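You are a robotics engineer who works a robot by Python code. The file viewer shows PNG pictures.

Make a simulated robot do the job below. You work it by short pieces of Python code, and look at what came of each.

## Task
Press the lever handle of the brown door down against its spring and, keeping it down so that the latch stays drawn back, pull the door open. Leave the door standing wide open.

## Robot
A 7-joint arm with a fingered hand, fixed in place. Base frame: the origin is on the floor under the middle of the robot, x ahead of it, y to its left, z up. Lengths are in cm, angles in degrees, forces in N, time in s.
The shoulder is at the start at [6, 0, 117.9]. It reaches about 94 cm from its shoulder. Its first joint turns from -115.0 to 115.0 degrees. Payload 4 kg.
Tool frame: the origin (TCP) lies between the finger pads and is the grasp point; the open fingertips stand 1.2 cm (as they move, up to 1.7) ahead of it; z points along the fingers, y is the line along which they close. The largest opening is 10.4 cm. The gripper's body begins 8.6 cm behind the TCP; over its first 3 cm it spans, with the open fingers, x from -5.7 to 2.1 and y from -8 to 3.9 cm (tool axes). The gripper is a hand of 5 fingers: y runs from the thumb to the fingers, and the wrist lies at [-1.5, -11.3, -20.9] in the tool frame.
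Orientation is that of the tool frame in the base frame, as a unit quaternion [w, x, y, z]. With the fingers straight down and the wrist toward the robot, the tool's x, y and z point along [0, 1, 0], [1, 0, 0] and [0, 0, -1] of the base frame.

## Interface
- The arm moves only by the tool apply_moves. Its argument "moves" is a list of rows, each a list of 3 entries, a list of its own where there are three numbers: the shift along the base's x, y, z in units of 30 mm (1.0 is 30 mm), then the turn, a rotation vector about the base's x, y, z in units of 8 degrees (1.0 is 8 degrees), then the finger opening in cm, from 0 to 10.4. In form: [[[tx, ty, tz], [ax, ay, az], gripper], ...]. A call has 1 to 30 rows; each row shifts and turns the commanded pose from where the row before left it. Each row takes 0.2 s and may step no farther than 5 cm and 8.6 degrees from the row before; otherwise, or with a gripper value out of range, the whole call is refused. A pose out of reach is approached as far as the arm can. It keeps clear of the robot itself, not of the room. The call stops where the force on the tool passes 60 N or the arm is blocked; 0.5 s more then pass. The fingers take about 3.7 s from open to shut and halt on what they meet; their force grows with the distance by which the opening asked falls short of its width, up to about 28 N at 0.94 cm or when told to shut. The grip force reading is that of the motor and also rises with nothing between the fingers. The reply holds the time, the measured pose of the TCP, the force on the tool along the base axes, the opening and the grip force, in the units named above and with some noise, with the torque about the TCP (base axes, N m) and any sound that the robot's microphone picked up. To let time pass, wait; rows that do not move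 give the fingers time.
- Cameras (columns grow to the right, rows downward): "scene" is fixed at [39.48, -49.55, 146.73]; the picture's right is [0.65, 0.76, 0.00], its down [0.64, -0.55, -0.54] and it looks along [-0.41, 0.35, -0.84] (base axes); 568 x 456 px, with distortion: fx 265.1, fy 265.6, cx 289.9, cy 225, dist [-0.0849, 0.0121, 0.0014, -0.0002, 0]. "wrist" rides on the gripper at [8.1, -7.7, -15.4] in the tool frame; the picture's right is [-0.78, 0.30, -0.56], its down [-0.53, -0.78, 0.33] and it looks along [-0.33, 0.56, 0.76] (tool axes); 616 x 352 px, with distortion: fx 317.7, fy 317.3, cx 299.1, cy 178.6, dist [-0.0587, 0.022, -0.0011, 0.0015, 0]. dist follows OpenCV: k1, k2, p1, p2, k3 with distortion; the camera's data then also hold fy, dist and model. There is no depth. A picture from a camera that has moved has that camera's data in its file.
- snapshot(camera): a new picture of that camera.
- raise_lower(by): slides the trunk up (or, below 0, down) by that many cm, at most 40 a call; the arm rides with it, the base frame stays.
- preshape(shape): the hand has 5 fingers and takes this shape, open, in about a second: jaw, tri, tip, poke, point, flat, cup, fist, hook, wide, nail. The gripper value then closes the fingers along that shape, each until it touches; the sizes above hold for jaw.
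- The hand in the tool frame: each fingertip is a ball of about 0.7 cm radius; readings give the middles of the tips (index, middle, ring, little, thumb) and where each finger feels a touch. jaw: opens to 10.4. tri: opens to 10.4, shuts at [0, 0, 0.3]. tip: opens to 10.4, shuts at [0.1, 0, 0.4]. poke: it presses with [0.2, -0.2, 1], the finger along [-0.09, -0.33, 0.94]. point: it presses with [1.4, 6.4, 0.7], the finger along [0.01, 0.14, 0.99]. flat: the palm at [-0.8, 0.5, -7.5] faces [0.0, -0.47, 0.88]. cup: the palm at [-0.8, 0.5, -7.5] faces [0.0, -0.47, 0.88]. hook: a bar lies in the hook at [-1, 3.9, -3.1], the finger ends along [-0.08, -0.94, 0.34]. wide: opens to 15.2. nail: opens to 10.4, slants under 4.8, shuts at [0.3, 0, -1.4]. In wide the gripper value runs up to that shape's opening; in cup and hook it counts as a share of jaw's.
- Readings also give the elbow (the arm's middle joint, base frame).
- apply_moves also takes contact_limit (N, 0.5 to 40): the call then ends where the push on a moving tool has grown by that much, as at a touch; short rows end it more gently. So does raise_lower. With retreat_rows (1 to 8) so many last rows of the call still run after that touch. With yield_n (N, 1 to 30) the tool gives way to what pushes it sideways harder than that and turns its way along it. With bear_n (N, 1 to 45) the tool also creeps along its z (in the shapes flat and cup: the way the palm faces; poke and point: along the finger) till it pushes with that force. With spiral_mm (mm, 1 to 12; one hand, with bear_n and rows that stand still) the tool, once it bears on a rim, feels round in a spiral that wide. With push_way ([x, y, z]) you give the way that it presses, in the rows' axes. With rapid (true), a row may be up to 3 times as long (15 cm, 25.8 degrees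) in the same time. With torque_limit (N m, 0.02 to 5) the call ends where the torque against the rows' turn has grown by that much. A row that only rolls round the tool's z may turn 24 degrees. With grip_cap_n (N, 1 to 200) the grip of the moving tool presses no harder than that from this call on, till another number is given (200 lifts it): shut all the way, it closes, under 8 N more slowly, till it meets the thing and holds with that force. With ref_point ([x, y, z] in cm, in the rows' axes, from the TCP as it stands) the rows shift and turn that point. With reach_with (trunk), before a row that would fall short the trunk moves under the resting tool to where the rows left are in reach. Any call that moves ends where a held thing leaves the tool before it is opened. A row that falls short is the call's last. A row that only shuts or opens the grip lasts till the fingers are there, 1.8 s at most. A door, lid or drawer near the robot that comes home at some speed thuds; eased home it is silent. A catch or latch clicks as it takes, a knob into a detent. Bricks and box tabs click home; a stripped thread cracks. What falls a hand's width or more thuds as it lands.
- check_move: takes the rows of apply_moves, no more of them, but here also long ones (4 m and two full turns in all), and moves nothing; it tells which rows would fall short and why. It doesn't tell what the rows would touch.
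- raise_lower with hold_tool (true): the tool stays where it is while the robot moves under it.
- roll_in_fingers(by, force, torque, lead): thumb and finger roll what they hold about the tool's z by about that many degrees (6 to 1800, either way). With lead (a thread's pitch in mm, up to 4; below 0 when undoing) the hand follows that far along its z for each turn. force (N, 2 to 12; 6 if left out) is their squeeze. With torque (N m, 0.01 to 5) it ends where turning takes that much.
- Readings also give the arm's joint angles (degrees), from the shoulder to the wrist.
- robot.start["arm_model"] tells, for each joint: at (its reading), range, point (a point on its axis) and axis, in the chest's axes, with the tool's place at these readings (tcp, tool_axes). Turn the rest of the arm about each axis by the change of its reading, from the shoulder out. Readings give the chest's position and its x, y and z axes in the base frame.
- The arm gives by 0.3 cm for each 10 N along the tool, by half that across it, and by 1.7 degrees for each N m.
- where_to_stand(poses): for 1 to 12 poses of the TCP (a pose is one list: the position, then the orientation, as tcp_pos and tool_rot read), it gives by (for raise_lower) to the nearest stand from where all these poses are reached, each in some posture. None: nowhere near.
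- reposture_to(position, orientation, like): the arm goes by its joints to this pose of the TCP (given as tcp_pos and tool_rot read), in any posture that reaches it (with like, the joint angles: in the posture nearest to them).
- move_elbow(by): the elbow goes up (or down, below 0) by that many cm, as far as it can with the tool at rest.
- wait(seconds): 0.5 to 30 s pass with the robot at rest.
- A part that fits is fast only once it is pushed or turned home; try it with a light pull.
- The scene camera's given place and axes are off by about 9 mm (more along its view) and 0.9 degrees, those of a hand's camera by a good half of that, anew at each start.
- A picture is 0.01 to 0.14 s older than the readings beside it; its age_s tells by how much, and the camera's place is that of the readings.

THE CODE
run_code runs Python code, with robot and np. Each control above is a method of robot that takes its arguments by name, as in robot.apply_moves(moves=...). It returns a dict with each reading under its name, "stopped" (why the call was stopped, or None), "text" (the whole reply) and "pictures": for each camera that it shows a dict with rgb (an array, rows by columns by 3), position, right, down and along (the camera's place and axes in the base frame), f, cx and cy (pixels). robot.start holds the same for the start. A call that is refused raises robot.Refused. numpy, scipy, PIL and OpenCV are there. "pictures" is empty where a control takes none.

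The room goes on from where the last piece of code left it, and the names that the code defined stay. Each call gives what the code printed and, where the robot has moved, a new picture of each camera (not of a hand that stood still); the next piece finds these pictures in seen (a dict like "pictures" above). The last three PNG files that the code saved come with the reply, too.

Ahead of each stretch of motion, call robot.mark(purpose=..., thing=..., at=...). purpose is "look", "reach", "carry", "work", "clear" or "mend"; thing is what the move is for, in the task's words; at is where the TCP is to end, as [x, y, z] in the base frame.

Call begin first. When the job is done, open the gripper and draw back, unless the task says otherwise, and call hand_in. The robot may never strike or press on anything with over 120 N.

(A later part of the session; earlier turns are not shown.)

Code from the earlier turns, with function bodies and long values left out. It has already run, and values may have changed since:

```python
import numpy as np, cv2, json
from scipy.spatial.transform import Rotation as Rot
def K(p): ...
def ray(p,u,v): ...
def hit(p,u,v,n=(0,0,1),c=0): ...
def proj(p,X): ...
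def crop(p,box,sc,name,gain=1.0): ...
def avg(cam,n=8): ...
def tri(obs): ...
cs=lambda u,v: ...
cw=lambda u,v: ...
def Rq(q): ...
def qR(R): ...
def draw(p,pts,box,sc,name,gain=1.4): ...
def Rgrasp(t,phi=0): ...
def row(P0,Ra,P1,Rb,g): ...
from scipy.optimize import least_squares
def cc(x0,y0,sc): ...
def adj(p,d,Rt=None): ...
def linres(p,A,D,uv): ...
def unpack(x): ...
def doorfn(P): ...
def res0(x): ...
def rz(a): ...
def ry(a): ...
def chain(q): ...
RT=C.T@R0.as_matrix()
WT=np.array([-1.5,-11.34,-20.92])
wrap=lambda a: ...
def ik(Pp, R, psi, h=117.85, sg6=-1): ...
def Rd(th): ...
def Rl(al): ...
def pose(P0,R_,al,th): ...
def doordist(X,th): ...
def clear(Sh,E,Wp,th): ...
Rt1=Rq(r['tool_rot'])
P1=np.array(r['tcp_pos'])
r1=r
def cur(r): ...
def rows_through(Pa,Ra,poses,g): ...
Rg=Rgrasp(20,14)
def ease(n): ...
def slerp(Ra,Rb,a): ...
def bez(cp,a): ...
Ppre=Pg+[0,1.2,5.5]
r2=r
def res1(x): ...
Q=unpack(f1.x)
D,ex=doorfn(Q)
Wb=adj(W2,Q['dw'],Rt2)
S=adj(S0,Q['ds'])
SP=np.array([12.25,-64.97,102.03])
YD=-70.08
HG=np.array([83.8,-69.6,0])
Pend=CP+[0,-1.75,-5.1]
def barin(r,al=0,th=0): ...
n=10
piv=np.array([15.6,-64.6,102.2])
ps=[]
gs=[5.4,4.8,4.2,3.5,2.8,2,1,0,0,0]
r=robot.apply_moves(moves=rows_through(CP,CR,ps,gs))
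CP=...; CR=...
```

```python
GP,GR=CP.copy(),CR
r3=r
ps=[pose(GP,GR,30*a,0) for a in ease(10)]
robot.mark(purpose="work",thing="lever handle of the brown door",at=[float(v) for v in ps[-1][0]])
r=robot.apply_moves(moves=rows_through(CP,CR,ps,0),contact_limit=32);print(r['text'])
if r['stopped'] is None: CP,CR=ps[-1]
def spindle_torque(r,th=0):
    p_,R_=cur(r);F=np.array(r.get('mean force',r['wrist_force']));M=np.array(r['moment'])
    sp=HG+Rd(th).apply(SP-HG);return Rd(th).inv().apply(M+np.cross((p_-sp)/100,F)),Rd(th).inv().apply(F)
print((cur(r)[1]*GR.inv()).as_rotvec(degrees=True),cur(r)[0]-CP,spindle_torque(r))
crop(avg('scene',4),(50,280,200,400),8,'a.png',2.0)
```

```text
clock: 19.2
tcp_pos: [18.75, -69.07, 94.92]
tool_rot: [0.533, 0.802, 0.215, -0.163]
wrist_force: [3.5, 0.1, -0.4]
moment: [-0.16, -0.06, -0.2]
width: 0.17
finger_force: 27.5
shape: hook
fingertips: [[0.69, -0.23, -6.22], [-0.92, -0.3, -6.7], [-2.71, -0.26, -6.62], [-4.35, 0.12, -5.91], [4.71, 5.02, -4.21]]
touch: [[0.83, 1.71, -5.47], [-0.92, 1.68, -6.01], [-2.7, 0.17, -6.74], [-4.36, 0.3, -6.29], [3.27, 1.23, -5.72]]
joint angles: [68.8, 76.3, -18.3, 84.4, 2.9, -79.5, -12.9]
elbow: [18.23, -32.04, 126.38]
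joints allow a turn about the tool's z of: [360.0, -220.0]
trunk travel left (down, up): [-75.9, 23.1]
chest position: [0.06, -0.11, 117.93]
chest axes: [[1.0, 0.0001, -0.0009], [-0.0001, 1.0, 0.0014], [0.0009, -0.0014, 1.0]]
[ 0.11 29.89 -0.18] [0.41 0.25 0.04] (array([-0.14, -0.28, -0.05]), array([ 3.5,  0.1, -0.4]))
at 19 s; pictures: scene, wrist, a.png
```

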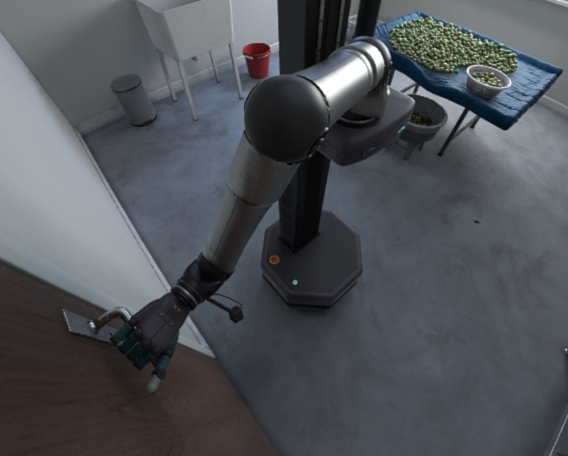

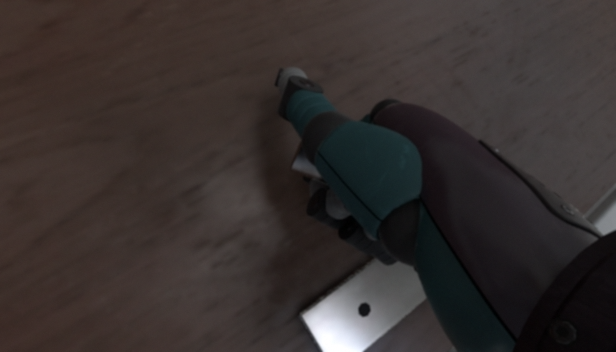

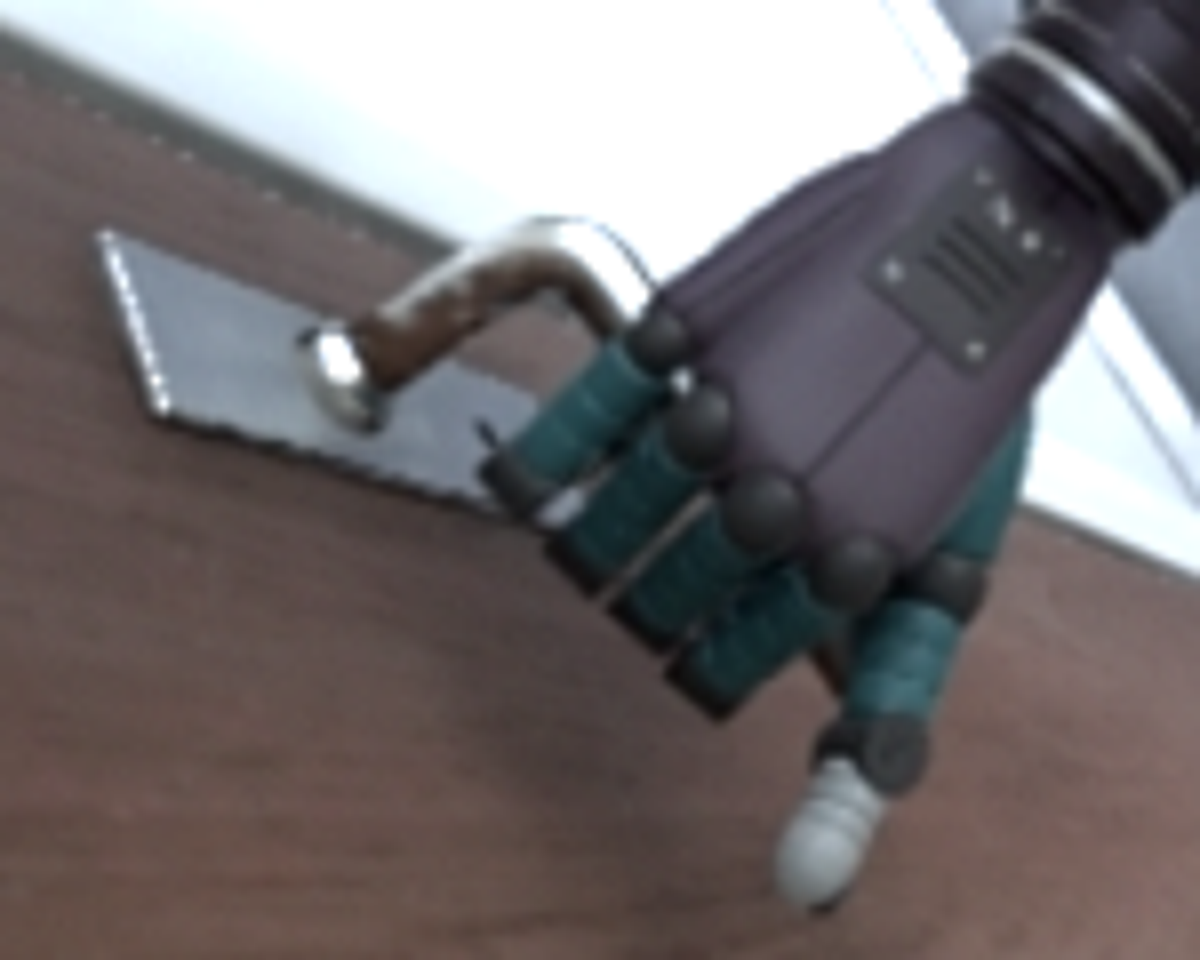

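```python
s3=cc(50,280,8)
def door_from_plate(uv):
    X0=D(Q['sp'][0]-Q['pl'][0],.3,Q['sp'][1]+Q['pl'][1])
    return least_squares(lambda t:proj(S,HG+Rd(t[0]).apply(X0-HG))[0]-uv,[1.]).x[0]
th0=door_from_plate(s3(105,233));print('door',th0)
print(barin(r,30,th0),barin(r,28,th0))
def unpose(P_,R_,al,th):
    P1_=HG+Rd(th).inv().apply(P_-HG);return SP+Rl(al).inv().apply(P1_-SP),Rl(al).inv()*Rd(th).inv()*R_
GP,GR=unpose(CP+[0.2,0,-0.1],CR,30,th0)
ps=[pose(GP,GR,a,th0) for a in np.arange(31.5,43.6,1.5)]
robot.mark(purpose="work",thing="lever handle of the brown door",at=[float(v) for v in ps[-1][0]])
r=robot.apply_moves(moves=rows_through(CP,CR,ps,0),contact_limit=6);print(r['text'])
if r['stopped'] is None: CP,CR=ps[-1]
print((Rd(th0).inv()*cur(r)[1]*GR.inv()).as_rotvec(degrees=True),cur(r)[0]-CP,spindle_torque(r,th0))
crop(avg('scene',4),(50,280,200,400),8,'a.png',2.0)
```

```text
door 0.6375937579772657
[[-4.95  0.92 -6.55]
 [-2.39  1.2  -6.19]
 [ 0.45  1.07 -5.51]
 [ 3.09  0.93 -4.86]] [[-4.96  1.02 -6.59]
 [-2.4   1.4  -6.26]
 [ 0.45  1.36 -5.62]
 [ 3.1   1.31 -4.99]]
clock: 21.5
tcp_pos: [17.58, -69.2, 94.06]
tool_rot: [0.511, 0.785, 0.263, -0.231]
wrist_force: [3.2, -0.7, 1.8]
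moment: [0.12, -0.03, 0.04]
width: 0.09
finger_force: 27.6
shape: hook
fingertips: [[0.84, -0.46, -6.44], [-0.99, -0.3, -6.97], [-2.79, -0.54, -7.21], [-4.38, -0.15, -6.17], [4.94, 4.79, -4.2]]
touch: [[0.91, 1.54, -5.56], [-0.95, 0.13, -6.66], [-2.81, 1.52, -6.65], [-4.37, 0.11, -6.48], [3.31, 1.05, -5.78]]
joint angles: [67.3, 76.9, -22.4, 84.8, 1.5, -77.3, -18.0]
elbow: [19.19, -31.58, 125.93]
joints allow a turn about the tool's z of: [270.0, -210.0]
trunk travel left (down, up): [-75.9, 23.1]
chest position: [0.03, -0.12, 117.92]
chest axes: [[1.0, -0.0001, -0.0007], [0.0001, 1.0, 0.0014], [0.0007, -0.0014, 1.0]]
stopped in row 9: the force on the tool changed by as much as was asked; the commanded pose now lies on the row's line, as far along as the tool got
[ 0.11 39.95  0.09] [-0.76  0.12 -0.82] (array([-0.02, -0.38,  0.16]), array([ 3.21, -0.66,  1.8 ]))
at 22 s; pictures: scene, wrist, a.png
```

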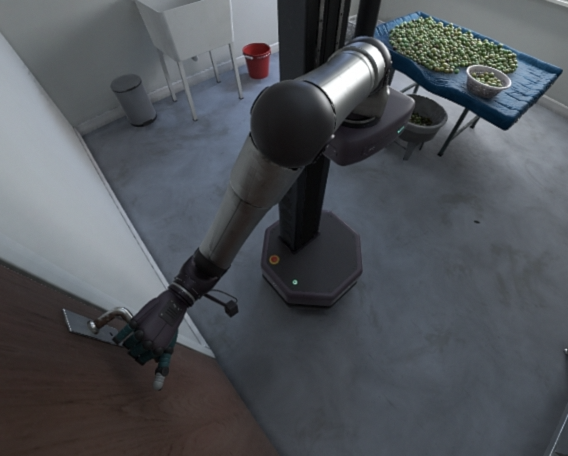

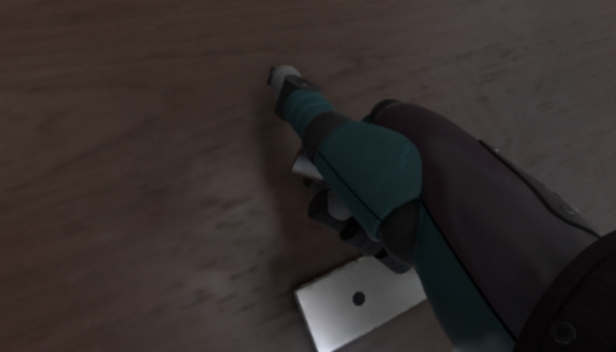

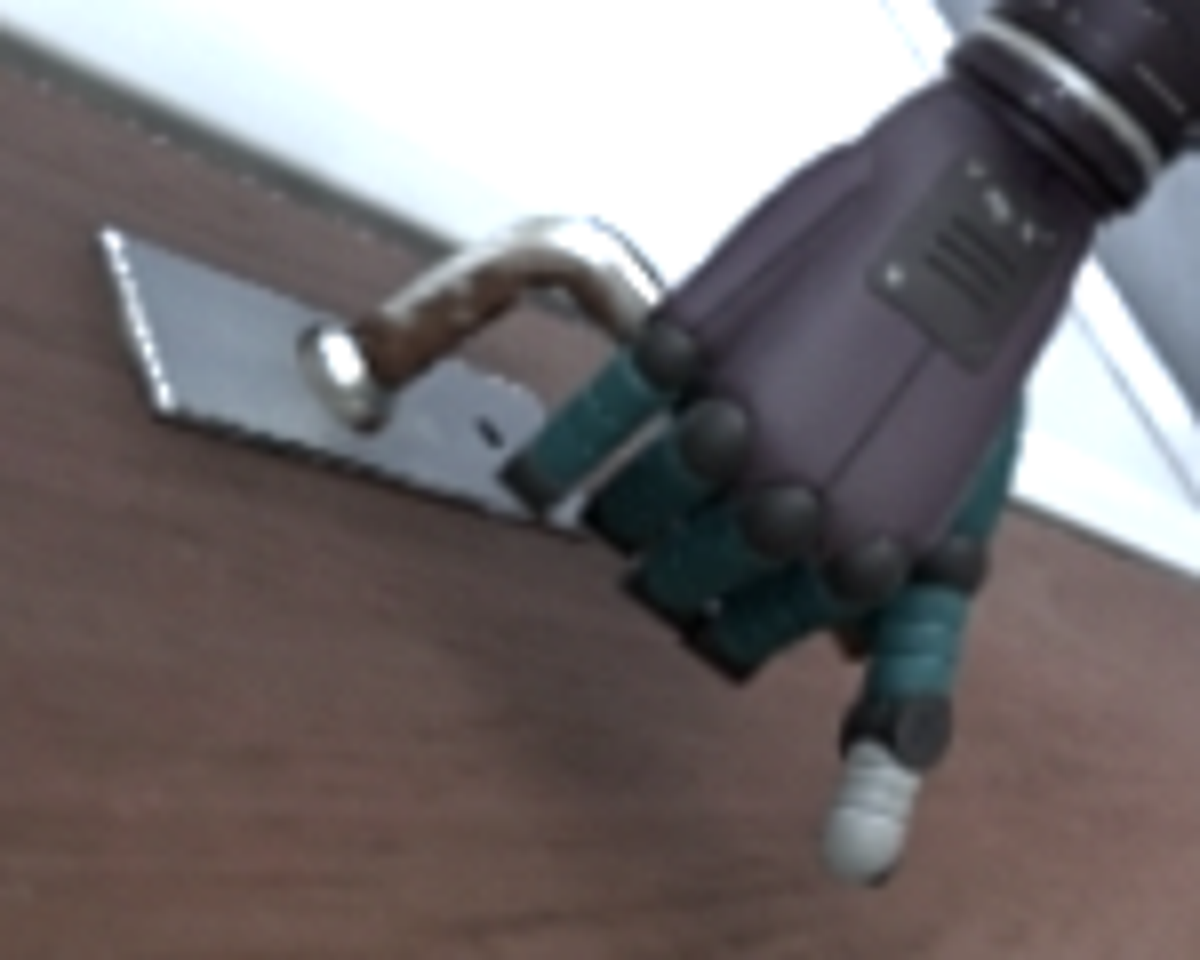

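```python
AL=40.0
CP,CR=pose(GP,GR,AL,th0);print(cur(r)[0]-CP)
for th in(20,30,35,40,48,54):
    print(th,[(psi,round(clear(*ik(*pose(GP,GR,AL,th),psi)[1:],th)),round(ik(*pose(GP,GR,AL,th),psi)[0][5])) for psi in(-60,-30,0,30,60)])
TH1=32
ps=[pose(GP,GR,AL,th0+(TH1-th0)*a) for a in ease(26)]
mv=rows_through(CP,CR,ps,0)
c=robot.check_move(moves=mv);print(c['text'])
if 'every row is in reach' in c['text']:
    robot.mark(purpose="work",thing="brown door",at=[float(v) for v in ps[-1][0]])
    r=robot.apply_moves(moves=mv);print(r['text'])
    if r['stopped'] is None: CP,CR=ps[-1]
    print((cur(r)[1]*CR.inv()).as_rotvec(degrees=True),cur(r)[0]-CP,spindle_torque(r,TH1))
```

```text
[0.39 0.1  0.27]
20 [(-60, 13, -113), (-30, 10, -113), (0, 20, -102), (30, 23, -84), (60, 23, -62)]
30 [(-60, 0, -137), (-30, 8, -121), (0, 23, -99), (30, 23, -73), (60, 23, -48)]
35 [(-60, 0, -142), (-30, 9, -121), (0, 20, -97), (30, 23, -72), (60, 23, -50)]
40 [(-60, 0, -144), (-30, 7, -121), (0, 17, -98), (30, 23, -76), (60, 23, -59)]
48 [(-60, 0, -146), (-30, 2, -125), (0, 12, -106), (30, 20, -89), (60, 23, -78)]
54 [(-60, 0, -148), (-30, 0, -131), (0, 8, -115), (30, 17, -102), (60, 20, -94)]
every row is in reach
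fingertips at the last pose, as now bent (base frame): [[31.3, -29.8, 95.6], [30.3, -29.0, 97.0], [29.1, -28.2, 98.1], [27.5, -28.8, 99.0], [35.1, -35.7, 95.7]]
clock: 27.1
tcp_pos: [27.52, -34.59, 94.01]
tool_rot: [0.429, 0.826, 0.043, -0.363]
wrist_force: [3.7, -2.2, -0.2]
moment: [0.1, 0.11, -0.1]
width: 0.0
finger_force: 28.1
shape: hook
fingertips: [[0.84, -0.46, -6.44], [-0.99, -0.34, -6.97], [-2.73, -0.51, -7.29], [-4.41, -0.49, -6.48], [4.94, 4.79, -4.2]]
touch: [[0.94, 1.49, -5.59], [-0.98, 0.13, -6.76], [-2.84, 1.42, -6.55], [-4.36, -0.02, -6.71], [3.22, 0.98, -5.8]]
joint angles: [25.0, 69.8, 2.0, 115.0, 79.2, -99.2, -35.4]
elbow: [35.72, -13.85, 130.12]
joints allow a turn about the tool's z of: [270.0, -100.0]
trunk travel left (down, up): [-75.9, 23.1]
chest position: [0.31, -0.1, 117.76]
chest axes: [[1.0, 0.0, -0.0021], [0.0, 1.0, 0.0005], [0.0021, -0.0005, 1.0]]
[0.17 0.25 0.09] [0.45 0.09 0.22] (array([ 0.04, -0.19,  0.11]), array([ 4.3 ,  0.09, -0.2 ]))
at 27 s; pictures: scene, wrist
```

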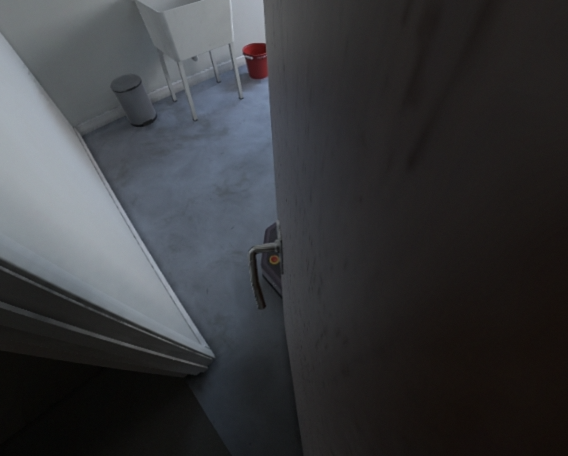

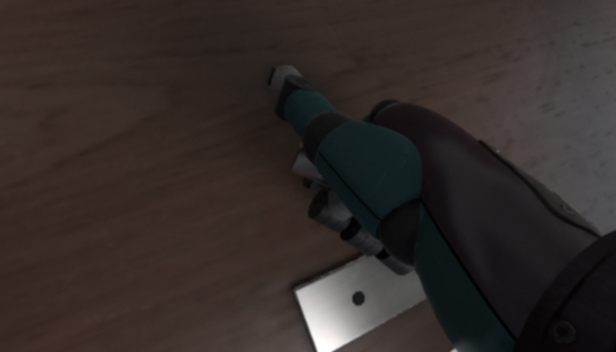

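```python
r4=r
def fk(q,h=117.85):
    A,B,C=chain(q);Sh=np.array([6,0,h]);E=Sh+35*A[:,2];Wp=E+35*B[:,2];R=C@RT
    ax=[np.array([0,0,-1.]),A[:,1],A[:,2],B[:,1],B[:,2],(B@rz(q[4]))[:,1],C[:,2]];pt=[Sh,Sh,Sh,E,E,Wp,Wp]
    p=Wp-R@WT
    J=np.array([np.r_[np.cross(a,p-o)/100,a] for a,o in zip(ax,pt)]).T
    return p,Rot.from_matrix(R),J,Sh,E,Wp
def track(q,poses,w=np.ones(7),k=0,qref=None):
    q=np.array(q,float);out=[]
    for p_,R_ in poses:
        for it in range(4):
            p,R,J,*_=fk(q);e=np.r_[(p_-p)/100,(R_*R.inv()).as_rotvec()]
            Jp=np.diag(w)@np.linalg.pinv(J@np.diag(w));q=q+np.degrees(Jp@e)
        out.append(q.copy())
    return out
psA=[(bez([P1,[5,-53,114],[20,-60,110],Ppre],a),slerp(Rt1,Rg,a)) for a in ease(48)]
print(track(r1['joint angles'],psA)[-1],r2['joint angles'])
print(track(r3['joint angles'],[pose(GP,GR,a,th0) for a in np.linspace(0,40,20)])[-1],[67.3, 76.9, -22.4, 84.8, 1.5, -77.3, -18.0])
print(track([67.3, 76.9, -22.4, 84.8, 1.5, -77.3, -18.0],[pose(GP,GR,40,a) for a in np.linspace(th0,32,60)])[-1],r4['joint angles'])
ths=np.arange(32,57,1.)
for th,q in zip(ths,track(r4['joint angles'],[pose(GP,GR,40,a) for a in ths])):
    if th%2==0: print(th,q.round(),fk(q)[4].round(1),round(clear(*fk(q)[3:],th),1))
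for TH in(50,52,54,56):
    ps=[pose(GP,GR,40,a) for a in np.linspace(34,TH,10)]+[pose(GP,GR,a,TH) for a in (30,20,10,5,0)]
    print(TH,robot.check_move(moves=rows_through(CP,CR,ps,0))['text'].split('\n')[0])
S4=avg('scene');crop(S4,(220,190,340,330),7,'a.png',2.5)
```

```text
[ 73.4   65.83  -7.58  93.2    1.46 -85.82   6.7 ] [72.3, 65.5, -8.6, 93.9, 2.5, -86.2, 7.4]
[ 68.02  77.47 -21.97  83.95   0.96 -77.21 -18.28] [67.3, 76.9, -22.4, 84.8, 1.5, -77.3, -18.0]
[  41.36   73.02   17.08  114.73   67.6  -114.32  -39.45] [25.0, 69.8, 2.0, 115.0, 79.2, -99.2, -35.4]
32.0 [ 25.  70.   2. 115.  79. -99. -35.] [ 35.9 -14.  129.6] 21.1
34.0 [  23.   70.    4.  113.   83. -101.  -37.] [ 36.3 -13.1 129.6] 19.1
36.0 [  22.   71.    7.  110.   88. -103.  -39.] [ 36.7 -12.2 129.5] 17.1
38.0 [  20.   71.    9.  107.   91. -105.  -41.] [ 37.1 -11.3 129.3] 15.1
40.0 [  18.   71.   11.  104.   95. -107.  -44.] [ 37.5 -10.5 129. ] 13.2
42.0 [  17.   72.   12.  100.   98. -109.  -46.] [ 37.9  -9.6 128.7] 11.2
44.0 [  15.   73.   14.   96.  100. -112.  -48.] [ 38.3  -8.8 128.1] 9.4
46.0 [  14.   74.   15.   92.  102. -114.  -51.] [ 38.7  -8.  127.5] 7.8
48.0 [  12.   75.   16.   87.  104. -117.  -53.] [ 39.1  -7.1 126.8] 6.2
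50.0 [  11.   77.   16.   81.  106. -119.  -56.] [ 39.5  -6.2 125.8] 4.8
52.0 [   9.   79.   17.   75.  107. -122.  -59.] [ 39.9  -5.3 124.8] 3.7
54.0 [   7.   81.   17.   69.  107. -124.  -62.] [ 40.3  -4.4 123.5] 2.6
56.0 [   5.   83.   17.   62.  108. -127.  -66.] [ 40.6  -3.3 122. ] 1.9
50 every row is in reach
52 every row is in reach
54 every row is in reach
56 every row is in reach
at 27 s; pictures: scene, wrist, a.png
```

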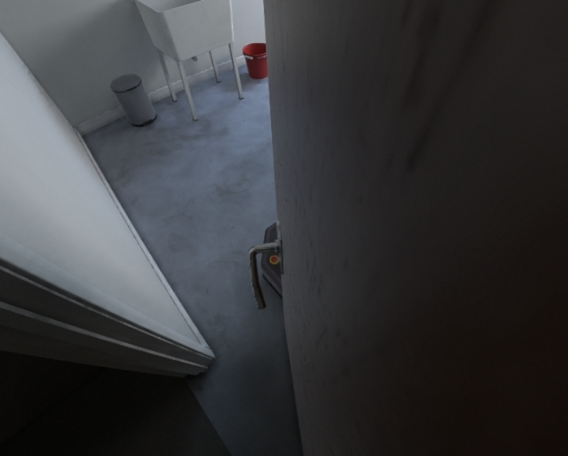

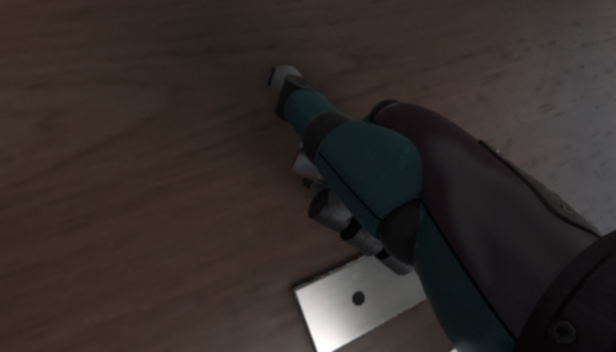

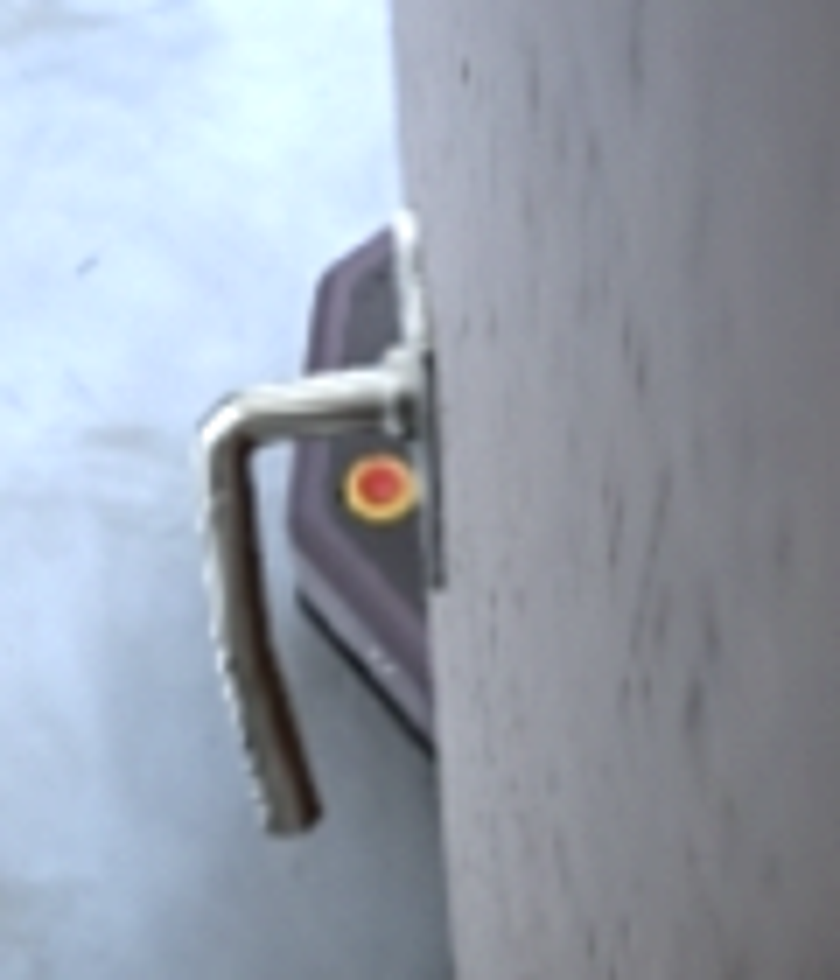

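```python
s4=cc(220,190,7)
def W_(X,th): return HG+Rd(th).apply(np.array(X,float)-HG)
def L_(X,th): return HG+Rd(th).inv().apply(np.array(X,float)-HG)
print('back rose',L_(hit(S,*s4(408,392),(0,0,1),102.03),32),'back elbow',L_(hit(S,*s4(228,420),(0,0,1),102.03),32))
nb=Rd(32).apply([0,1,0])
for yb in(-73.6,-74.1,-74.6):
    print(yb,[L_(hit(S,*uv,nb,nb@W_([0,yb,0],32)),32) for uv in[(263.5,1),s4(390,0),s4(437,800),(302,450)]])
print('bottom edge',[L_(hit(S,*uv,(0,0,1),.8),32) for uv in[s4(455,975),(302,450)]])
# frame gap in wrist view 2
for uv in[(563,0),(512,158)]: print('gap',hit(Wb,*uv,(0,1,0),YD))
print('grip in door frame',GP,GR.as_matrix().T)
def dpose(P_,R_,th): return W_(P_,th),Rd(th)*R_
for TH in(52,53,54,55,56):
    ps=[pose(GP,GR,40,a) for a in np.linspace(34,TH,10)]+[pose(GP,GR,a,TH) for a in (30,20,10,5,0)]
    ps+=[dpose([21.4,-67.9,98.5],Rg,TH),dpose([21.4,-67.9,102],Rg,TH)]
    print(TH,robot.check_move(moves=rows_through(CP,CR,ps,0))['text'].split('\n')[0],[round(ik(*ps[-1],psi)[0][5]) for psi in(40,60,80,100)])
```

```text
back rose [ 12.12 -74.41 102.03] back elbow [ 12.23 -79.25 102.03]
-73.6 [array([  3.16, -73.6 , 137.05]), array([  3.94, -73.6 , 108.43]), array([  0.9, -73.6,  22.7]), array([ 62.22, -73.6 ,  -6.4 ])]
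-74.1 [array([  9.77, -74.1 , 138.91]), array([ 10.39, -74.1 , 116.15]), array([  7.97, -74.1 ,  47.98]), array([ 56.72, -74.1 ,  24.85])]
-74.6 [array([ 16.37, -74.6 , 140.77]), array([ 16.83, -74.6 , 123.87]), array([ 15.03, -74.6 ,  73.27]), array([ 51.23, -74.6 ,  56.09])]
bottom edge [array([  8.09, -73.69,   0.8 ]), array([ 60.95, -73.72,   0.8 ])]
gap [  5.8  -70.08 140.41]
gap [  5.73 -70.08 119.34]
grip in door frame [ 21.33 -70.05  98.89] [[ 0.98  0.18 -0.  ]
 [ 0.06 -0.33  0.94]
 [ 0.17 -0.93 -0.34]]
52 every row is in reach [-107, -101, -97, -96]
53 every row is in reach [-109, -103, -100, -99]
54 every row is in reach [-112, -106, -103, -102]
55 every row is in reach [-114, -109, -106, -105]
56 every row is in reach [-117, -112, -109, -108]
at 27 s; pictures: scene, wrist
```

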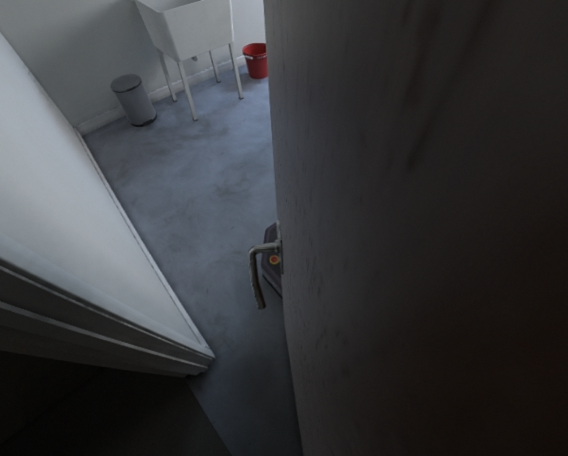

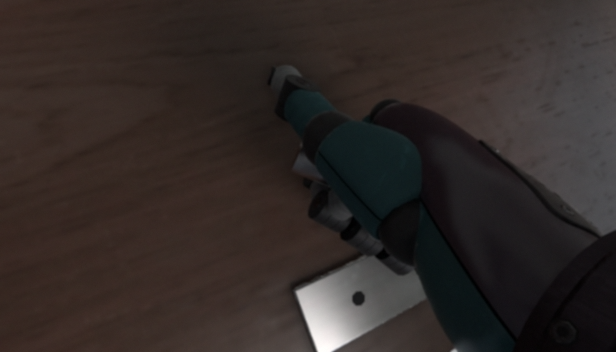

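```python
TH=54
ps=[pose(GP,GR,AL,TH1+(TH-TH1)*a) for a in ease(22)]
mv=rows_through(CP,CR,ps,0)
c=robot.check_move(moves=mv);print(c['text'])
def armclear(r,th):
    p_,R_=cur(r);return clear(np.array([6,0,r['chest position'][2]]),np.array(r['elbow']),p_+R_.apply(WT),th)
if 'every row is in reach' in c['text']:
    robot.mark(purpose="work",thing="brown door",at=[float(v) for v in ps[-1][0]])
    r=robot.apply_moves(moves=mv);print(r['text'])
    if r['stopped'] is None: CP,CR=ps[-1]
    print((cur(r)[1]*CR.inv()).as_rotvec(degrees=True),cur(r)[0]-CP,spindle_torque(r,TH),armclear(r,TH))
```

```text
every row is in reach
fingertips at the last pose, as now bent (base frame): [[50.0, -13.0, 95.6], [49.4, -11.8, 96.9], [48.7, -10.7, 98.1], [47.0, -10.3, 98.9], [51.3, -19.9, 95.7]]
clock: 31.8
tcp_pos: [44.69, -15.99, 94.08]
tool_rot: [0.352, 0.818, -0.116, -0.439]
wrist_force: [3.7, -6.8, 2.2]
moment: [0.39, -0.02, -0.21]
width: 0.0
finger_force: 28.1
shape: hook
fingertips: [[0.79, -0.38, -6.48], [-0.99, -0.34, -6.97], [-2.73, -0.51, -7.29], [-4.41, -0.49, -6.48], [4.94, 4.79, -4.2]]
touch: [[0.93, 1.51, -5.68], [-0.97, 0.03, -6.72], [-2.77, 1.43, -6.62], [-4.4, 0.0, -6.68], [3.18, 1.12, -5.91]]
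joint angles: [-11.5, 79.7, -13.5, 68.9, 130.4, -108.4, -72.6]
elbow: [39.62, 7.02, 124.12]
joints allow a turn about the tool's z of: [20.0, -120.0]
trunk travel left (down, up): [-75.9, 23.1]
chest position: [0.24, 0.02, 117.88]
chest axes: [[1.0, -0.0001, -0.0024], [0.0001, 1.0, 0.0], [0.0024, 0.0, 1.0]]
[ 0.17  0.28 -0.  ] [ 0.4  -0.02  0.29] (array([ 0.06, -0.42,  0.1 ]), array([ 7.68, -1.  ,  2.2 ])) 12.878384804150837
at 32 s; pictures: scene, wrist
```

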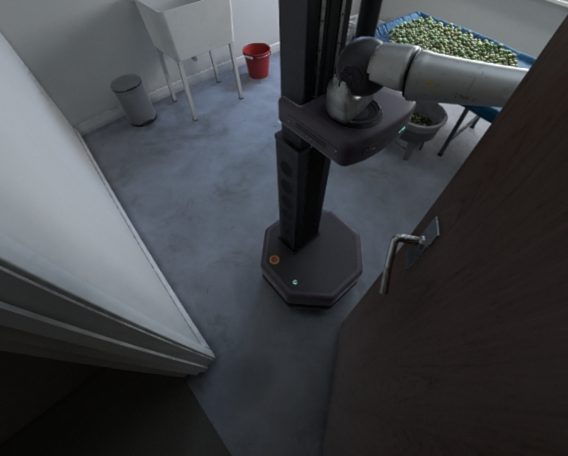

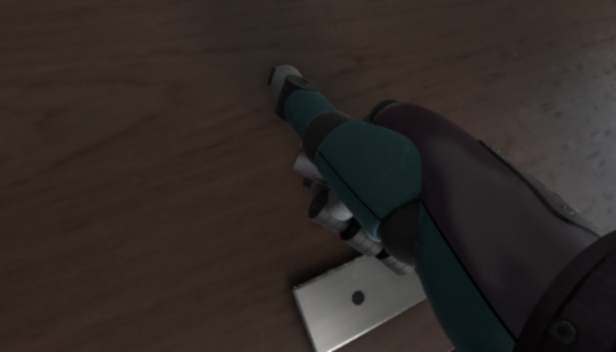

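```python
GP2=GP+[0.35,0,0.0]
ps=[pose(GP+(GP2-GP)*a,GR,AL*(1-a),TH) for a in ease(14)]
mv=rows_through(CP,CR,ps,0)
c=robot.check_move(moves=mv);print(c['text'])
if 'every row is in reach' in c['text']:
    robot.mark(purpose="work",thing="lever handle of the brown door",at=[float(v) for v in ps[-1][0]])
    r=robot.apply_moves(moves=mv);print(r['text'])
    if r['stopped'] is None: CP,CR=ps[-1]
    print((cur(r)[1]*CR.inv()).as_rotvec(degrees=True),cur(r)[0]-CP,spindle_torque(r,TH),armclear(r,TH),L_(cur(r)[0],TH))
S5=avg('scene');crop(S5,(360,190,480,330),7,'a.png',2.5)
```

```text
every row is in reach
fingertips at the last pose, as now bent (base frame): [[52.0, -15.5, 100.9], [51.0, -14.0, 101.1], [50.0, -12.6, 101.1], [48.2, -12.0, 100.9], [52.4, -21.3, 105.1]]
clock: 35.0
tcp_pos: [47.19, -19.11, 99.17]
tool_rot: [0.534, 0.762, -0.298, -0.213]
wrist_force: [-4.9, 7.9, 4.6]
moment: [0.08, -0.05, 0.39]
width: 0.0
finger_force: 28.3
shape: hook
fingertips: [[0.79, -0.38, -6.48], [-0.99, -0.34, -6.97], [-2.73, -0.51, -7.29], [-4.41, -0.49, -6.48], [4.98, 4.92, -4.17]]
touch: [[0.8, -0.11, -6.01], [-0.99, 0.09, -6.76], [-2.83, 1.42, -6.58], [-4.44, -0.04, -6.72], [3.24, 0.95, -5.79]]
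joint angles: [-15.6, 85.7, -31.6, 61.3, 137.9, -114.5, -48.0]
elbow: [39.59, 9.49, 120.51]
joints allow a turn about the tool's z of: [10.0, -140.0]
trunk travel left (down, up): [-75.9, 23.1]
chest position: [0.17, 0.25, 117.79]
chest axes: [[1.0, 0.0002, -0.0013], [-0.0002, 1.0, -0.0018], [0.0013, 0.0018, 1.0]]
[0.3  0.14 0.47] [0.27 0.49 0.28] (array([-0.1 , -0.12,  0.03]), array([-9.27,  0.68,  4.6 ])) 14.824320250445881 [ 21.43 -69.54  99.17]
at 35 s; pictures: scene, wrist, a.png
```

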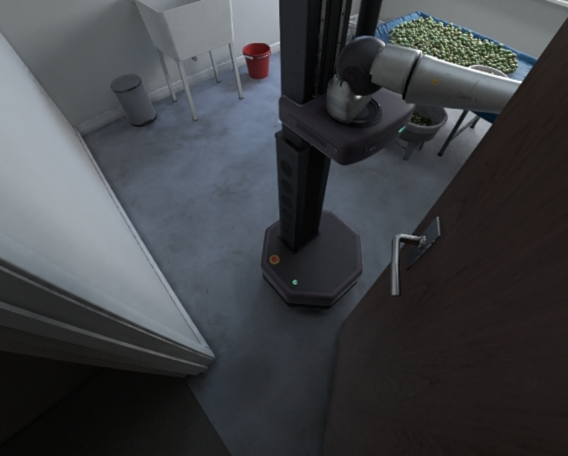

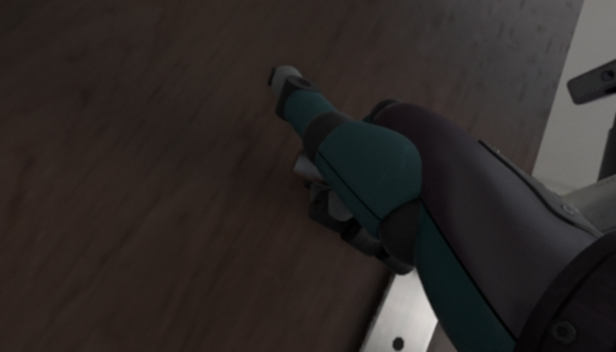

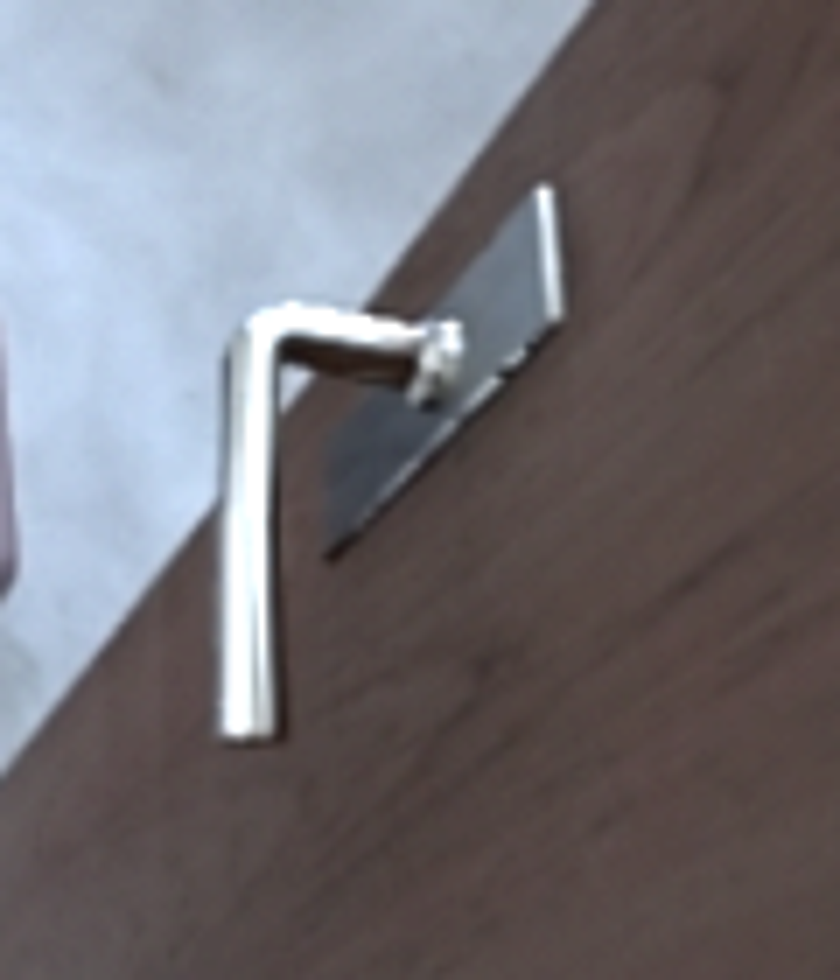

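```python
r5=r
s5=cc(360,190,7)
print('back rose',L_(hit(S,*s5(440,362),(0,0,1),102.03),54),'elbow',L_(hit(S,*s5(262,340),(0,0,1),102.03),54),'tip',L_(hit(S,*s5(252,741),(0,0,1),101.65),54))
print('plate',L_(hit(S,*s5(543,185),(0,0,1),108.0),54),L_(hit(S,*s5(556,320),(0,0,1),108.0),54),L_(hit(S,*s5(326,557),(0,0,1),93.2),54))
print('corner',L_(hit(S,341,324,(0,0,1),.8),54))
THd=54.3
nb=Rd(THd).apply([0,1,0]);YB=-73.85;XE=5.8
print([L_(hit(S,*uv,nb,nb@W_([0,YB,0],THd)),THd) for uv in[s5(597,0),s5(0,778),s5(290,408),(530,70)]])
HP=np.array([[.74,3.3,-1.58,.7],[-1.05,3.75,-.92,.7],[-2.8,3.25,-1.45,.7],[-4.6,2.25,-2.95,.7],[4.9,4.9,-4.25,.9],
 [.9,4.9,-2.,.9],[-1,5.5,-1.6,.9],[-2.8,5,-2,.9],[-4.6,3.8,-3.5,.9],[1.1,5.9,-4.6,1],[-.8,6.6,-4.4,1],[-2.7,6.1,-4.8,1],[-4.7,5.1,-5.8,1],
 [1.3,3.2,-8.2,1.2],[-.8,3.6,-8.2,1.2],[-4.7,2.3,-8.5,1.2],[3.7,.9,-7.,1.2],[4.4,3,-5.5,1.],[2.6,-2.3,-9.5,1.7],[-.8,1,-8.4,1],[-4,-1.5,-10.5,2],
 [-1.5,-5.3,-12.9,3.5],[-1.5,-8,-16.5,4.5],[-1.5,-11.3,-20.9,5],[8.1,-7.7,-15.4,3]])
def handclear(Pd,Rd_):
    X=Pd+Rd_.apply(HP[:,:3]);dx=np.maximum(XE-X[:,0],0);dy=np.maximum(np.maximum(YB-X[:,1],X[:,1]-YD),0)
    d=np.hypot(dx,dy)-HP[:,3]
    C=np.stack([np.clip(X[:,0],12.25,23.7),np.full(len(X),-64.95),np.full(len(X),102.2)],1)
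    return round(float(d.min()),1),int(d.argmin()),round(float((np.linalg.norm(X-C,axis=1)-HP[:,3]-.85).min()),1)
REF=HP[1,:3]
def Redge(b): return Rot.from_euler('z',b,degrees=True)*Rot.from_matrix(np.array([[0,0,1],[0,-1,0],[1,0,0]],float).T)
def edgepose(b,x,gap,z=115):
    R_=Redge(b);O=R_.apply(HP[:13,:3]);sup=(O[:,1]+HP[:13,3]).max()
    return np.array([x-O[1,0],YB-gap-sup,z-O[1,2]]),R_
for b in(10,20,30,45,60,75):
    p_,R_=edgepose(b,10,0);X=p_+R_.apply(HP[:,:3])
    dx=np.maximum(XE-X[:,0],0);dy=np.maximum(np.maximum(YB-X[:,1],X[:,1]-YD),0)
    k=ik(*dpose(p_,R_,THd),25)
    print(b,p_,(np.hypot(dx,dy)-HP[:,3]).round(1),k[0].round(),k[3].round())
```

```text
back rose [ 11.88 -73.86 102.03] elbow [ 12.32 -78.85 102.03] tip [ 23.74 -78.72 101.65]
plate [  9.9  -73.64 108.  ] [ 13.98 -73.6  108.  ] [ 13.96 -73.72  93.2 ]
corner [  6.07 -73.07   0.8 ]
[array([  6.25, -73.85, 111.15]), array([  6.46, -73.85,  44.78]), array([  6.37, -73.85,  89.06]), array([  6.1 , -73.85, 132.58])]
10 [ 10.25 -71.82 116.05] [ 0.8  1.1  0.7  0.   2.6  2.2  2.8  2.3  1.4  3.6  4.2  3.8  3.   2.8
  3.   2.7  1.1  0.9  3.6  2.7  4.1  5.8  9.1 14.   9.5] [-61.  39. -42. 132. 116. -73.  65.] [ 32.  12. 115.]
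20 [  9.58 -71.43 116.05] [ 0.5  0.7  0.4 -0.   2.7  2.   2.4  2.1  1.4  3.7  4.3  4.   3.4  3.2
  3.4  3.1  1.4  1.3  4.2  3.   4.6  6.7 10.  14.8 10.3] [-66.  38. -43. 138. 107. -69.  72.] [ 28.  11. 115.]
30 [  8.92 -71.13 116.05] [ 0.2  0.3  0.1 -0.   2.7  1.6  1.9  1.7  1.4  3.7  4.2  4.   3.6  3.6
  3.8  3.5  1.7  1.6  4.6  3.3  4.8  7.2 10.7 15.6 11.1] [-70.  36. -45. 145.  96. -66.  81.] [ 24.   9. 115.]
45 [  8.   -71.25 116.05] [ 0.1 -0.   0.   0.4  3.   1.4  1.5  1.4  1.7  3.8  4.2  4.1  4.1  4.4
  4.6  4.3  2.5  2.4  4.9  4.1  5.3  7.5 11.  16.  11.4] [-68.  35. -46. 155.  73. -67.  99.] [ 19.   6. 115.]
60 [  7.21 -71.88 116.05] [ 0.3  0.   0.2  1.   3.3  1.3  1.3  1.4  2.1  4.   4.1  4.2  4.6  5.5
  5.7  5.4  3.5  3.3  5.7  5.1  6.2  8.1 11.6 16.5 12. ] [-47.  37. -41. 164.  39. -84. 116.] [ 15.   0. 115.]
75 [  6.62 -72.69 116.05] [ 0.5  0.   0.4  1.6  3.3  1.1  0.9  1.2  2.3  3.8  3.8  4.1  4.8  6.4
  6.5  6.4  4.6  3.9  6.7  6.2  7.2  9.  12.4 17.4 12.8] [  -4.   38.  -40.  165.  -13. -110.  109.] [ 13.  -6. 115.]
at 35 s; pictures: none, as the robot has not moved
```

```python
from scipy.interpolate import PchipInterpolator, CubicSpline
Pd0=L_(CP,TH);Rd0=Rd(TH).inv()*CR
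gs=list(np.linspace(0,10.4,17)[1:])
fy=PchipInterpolator([0,2,4,6,8,10.4],[Pd0[1],-69.9,-69.4,-68.75,-68.3,-68.05])
ps=[]
for g in gs:
    a=min(1,g/7);a=a*a*(3-2*a)
    ps.append(dpose([Pd0[0]+(21.35-Pd0[0])*min(1,g/2),float(fy(g)),Pd0[2]],slerp(Rd0,Rg,a),TH))
for a in ease(7):
    ps.append(dpose([21.35-1.0*a*a,-68.05,Pd0[2]+4.6*a],Rg,TH));gs.append(10.4)
mv=rows_through(CP,CR,ps,gs)
c=robot.check_move(moves=mv);print(c['text'])
if 'every row is in reach' in c['text']:
    robot.mark(purpose="clear",thing="lever handle of the brown door",at=[float(v) for v in ps[-1][0]])
    r=robot.apply_moves(moves=mv);print(r['text'])
    if r['stopped'] is None: CP,CR=ps[-1]
    print((cur(r)[1]*CR.inv()).as_rotvec(degrees=True),cur(r)[0]-CP,armclear(r,TH),L_(cur(r)[0],TH))
S6=avg('scene');crop(S6,(360,190,480,330),7,'a.png',2.5)
```

```text
every row is in reach
fingertips at the last pose, as now bent (base frame): [[52.6, -13.0, 105.6], [51.5, -11.6, 105.7], [50.4, -10.2, 105.7], [48.5, -9.7, 105.5], [53.2, -18.8, 109.8]]
clock: 40.6
tcp_pos: [48.0, -17.21, 103.71]
tool_rot: [0.541, 0.768, -0.281, -0.197]
wrist_force: [-0.5, 0.4, 1.1]
moment: [-0.04, -0.02, 0.01]
width: 4.01
finger_force: 0.1
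shape: hook
fingertips: [[0.79, 3.35, -1.66], [-1.0, 3.71, -1.06], [-2.92, 3.1, -1.59], [-4.78, 2.15, -2.97], [4.88, 4.82, -4.12]]
joint angles: [-19.7, 79.4, -32.6, 66.6, 135.5, -113.9, -49.3]
elbow: [38.43, 11.72, 124.3]
joints allow a turn about the tool's z of: [10.0, -140.0]
trunk travel left (down, up): [-75.9, 23.1]
chest position: [0.32, 0.02, 117.87]
chest axes: [[1.0, 0.0, -0.0021], [0.0, 1.0, -0.0009], [0.0021, 0.0009, 1.0]]
[-0.28  0.13 -0.14] [0.24 0.15 0.22] 16.840061483692626 [ 20.37 -67.77 103.71]
at 41 s; pictures: scene, wrist, a.png
```

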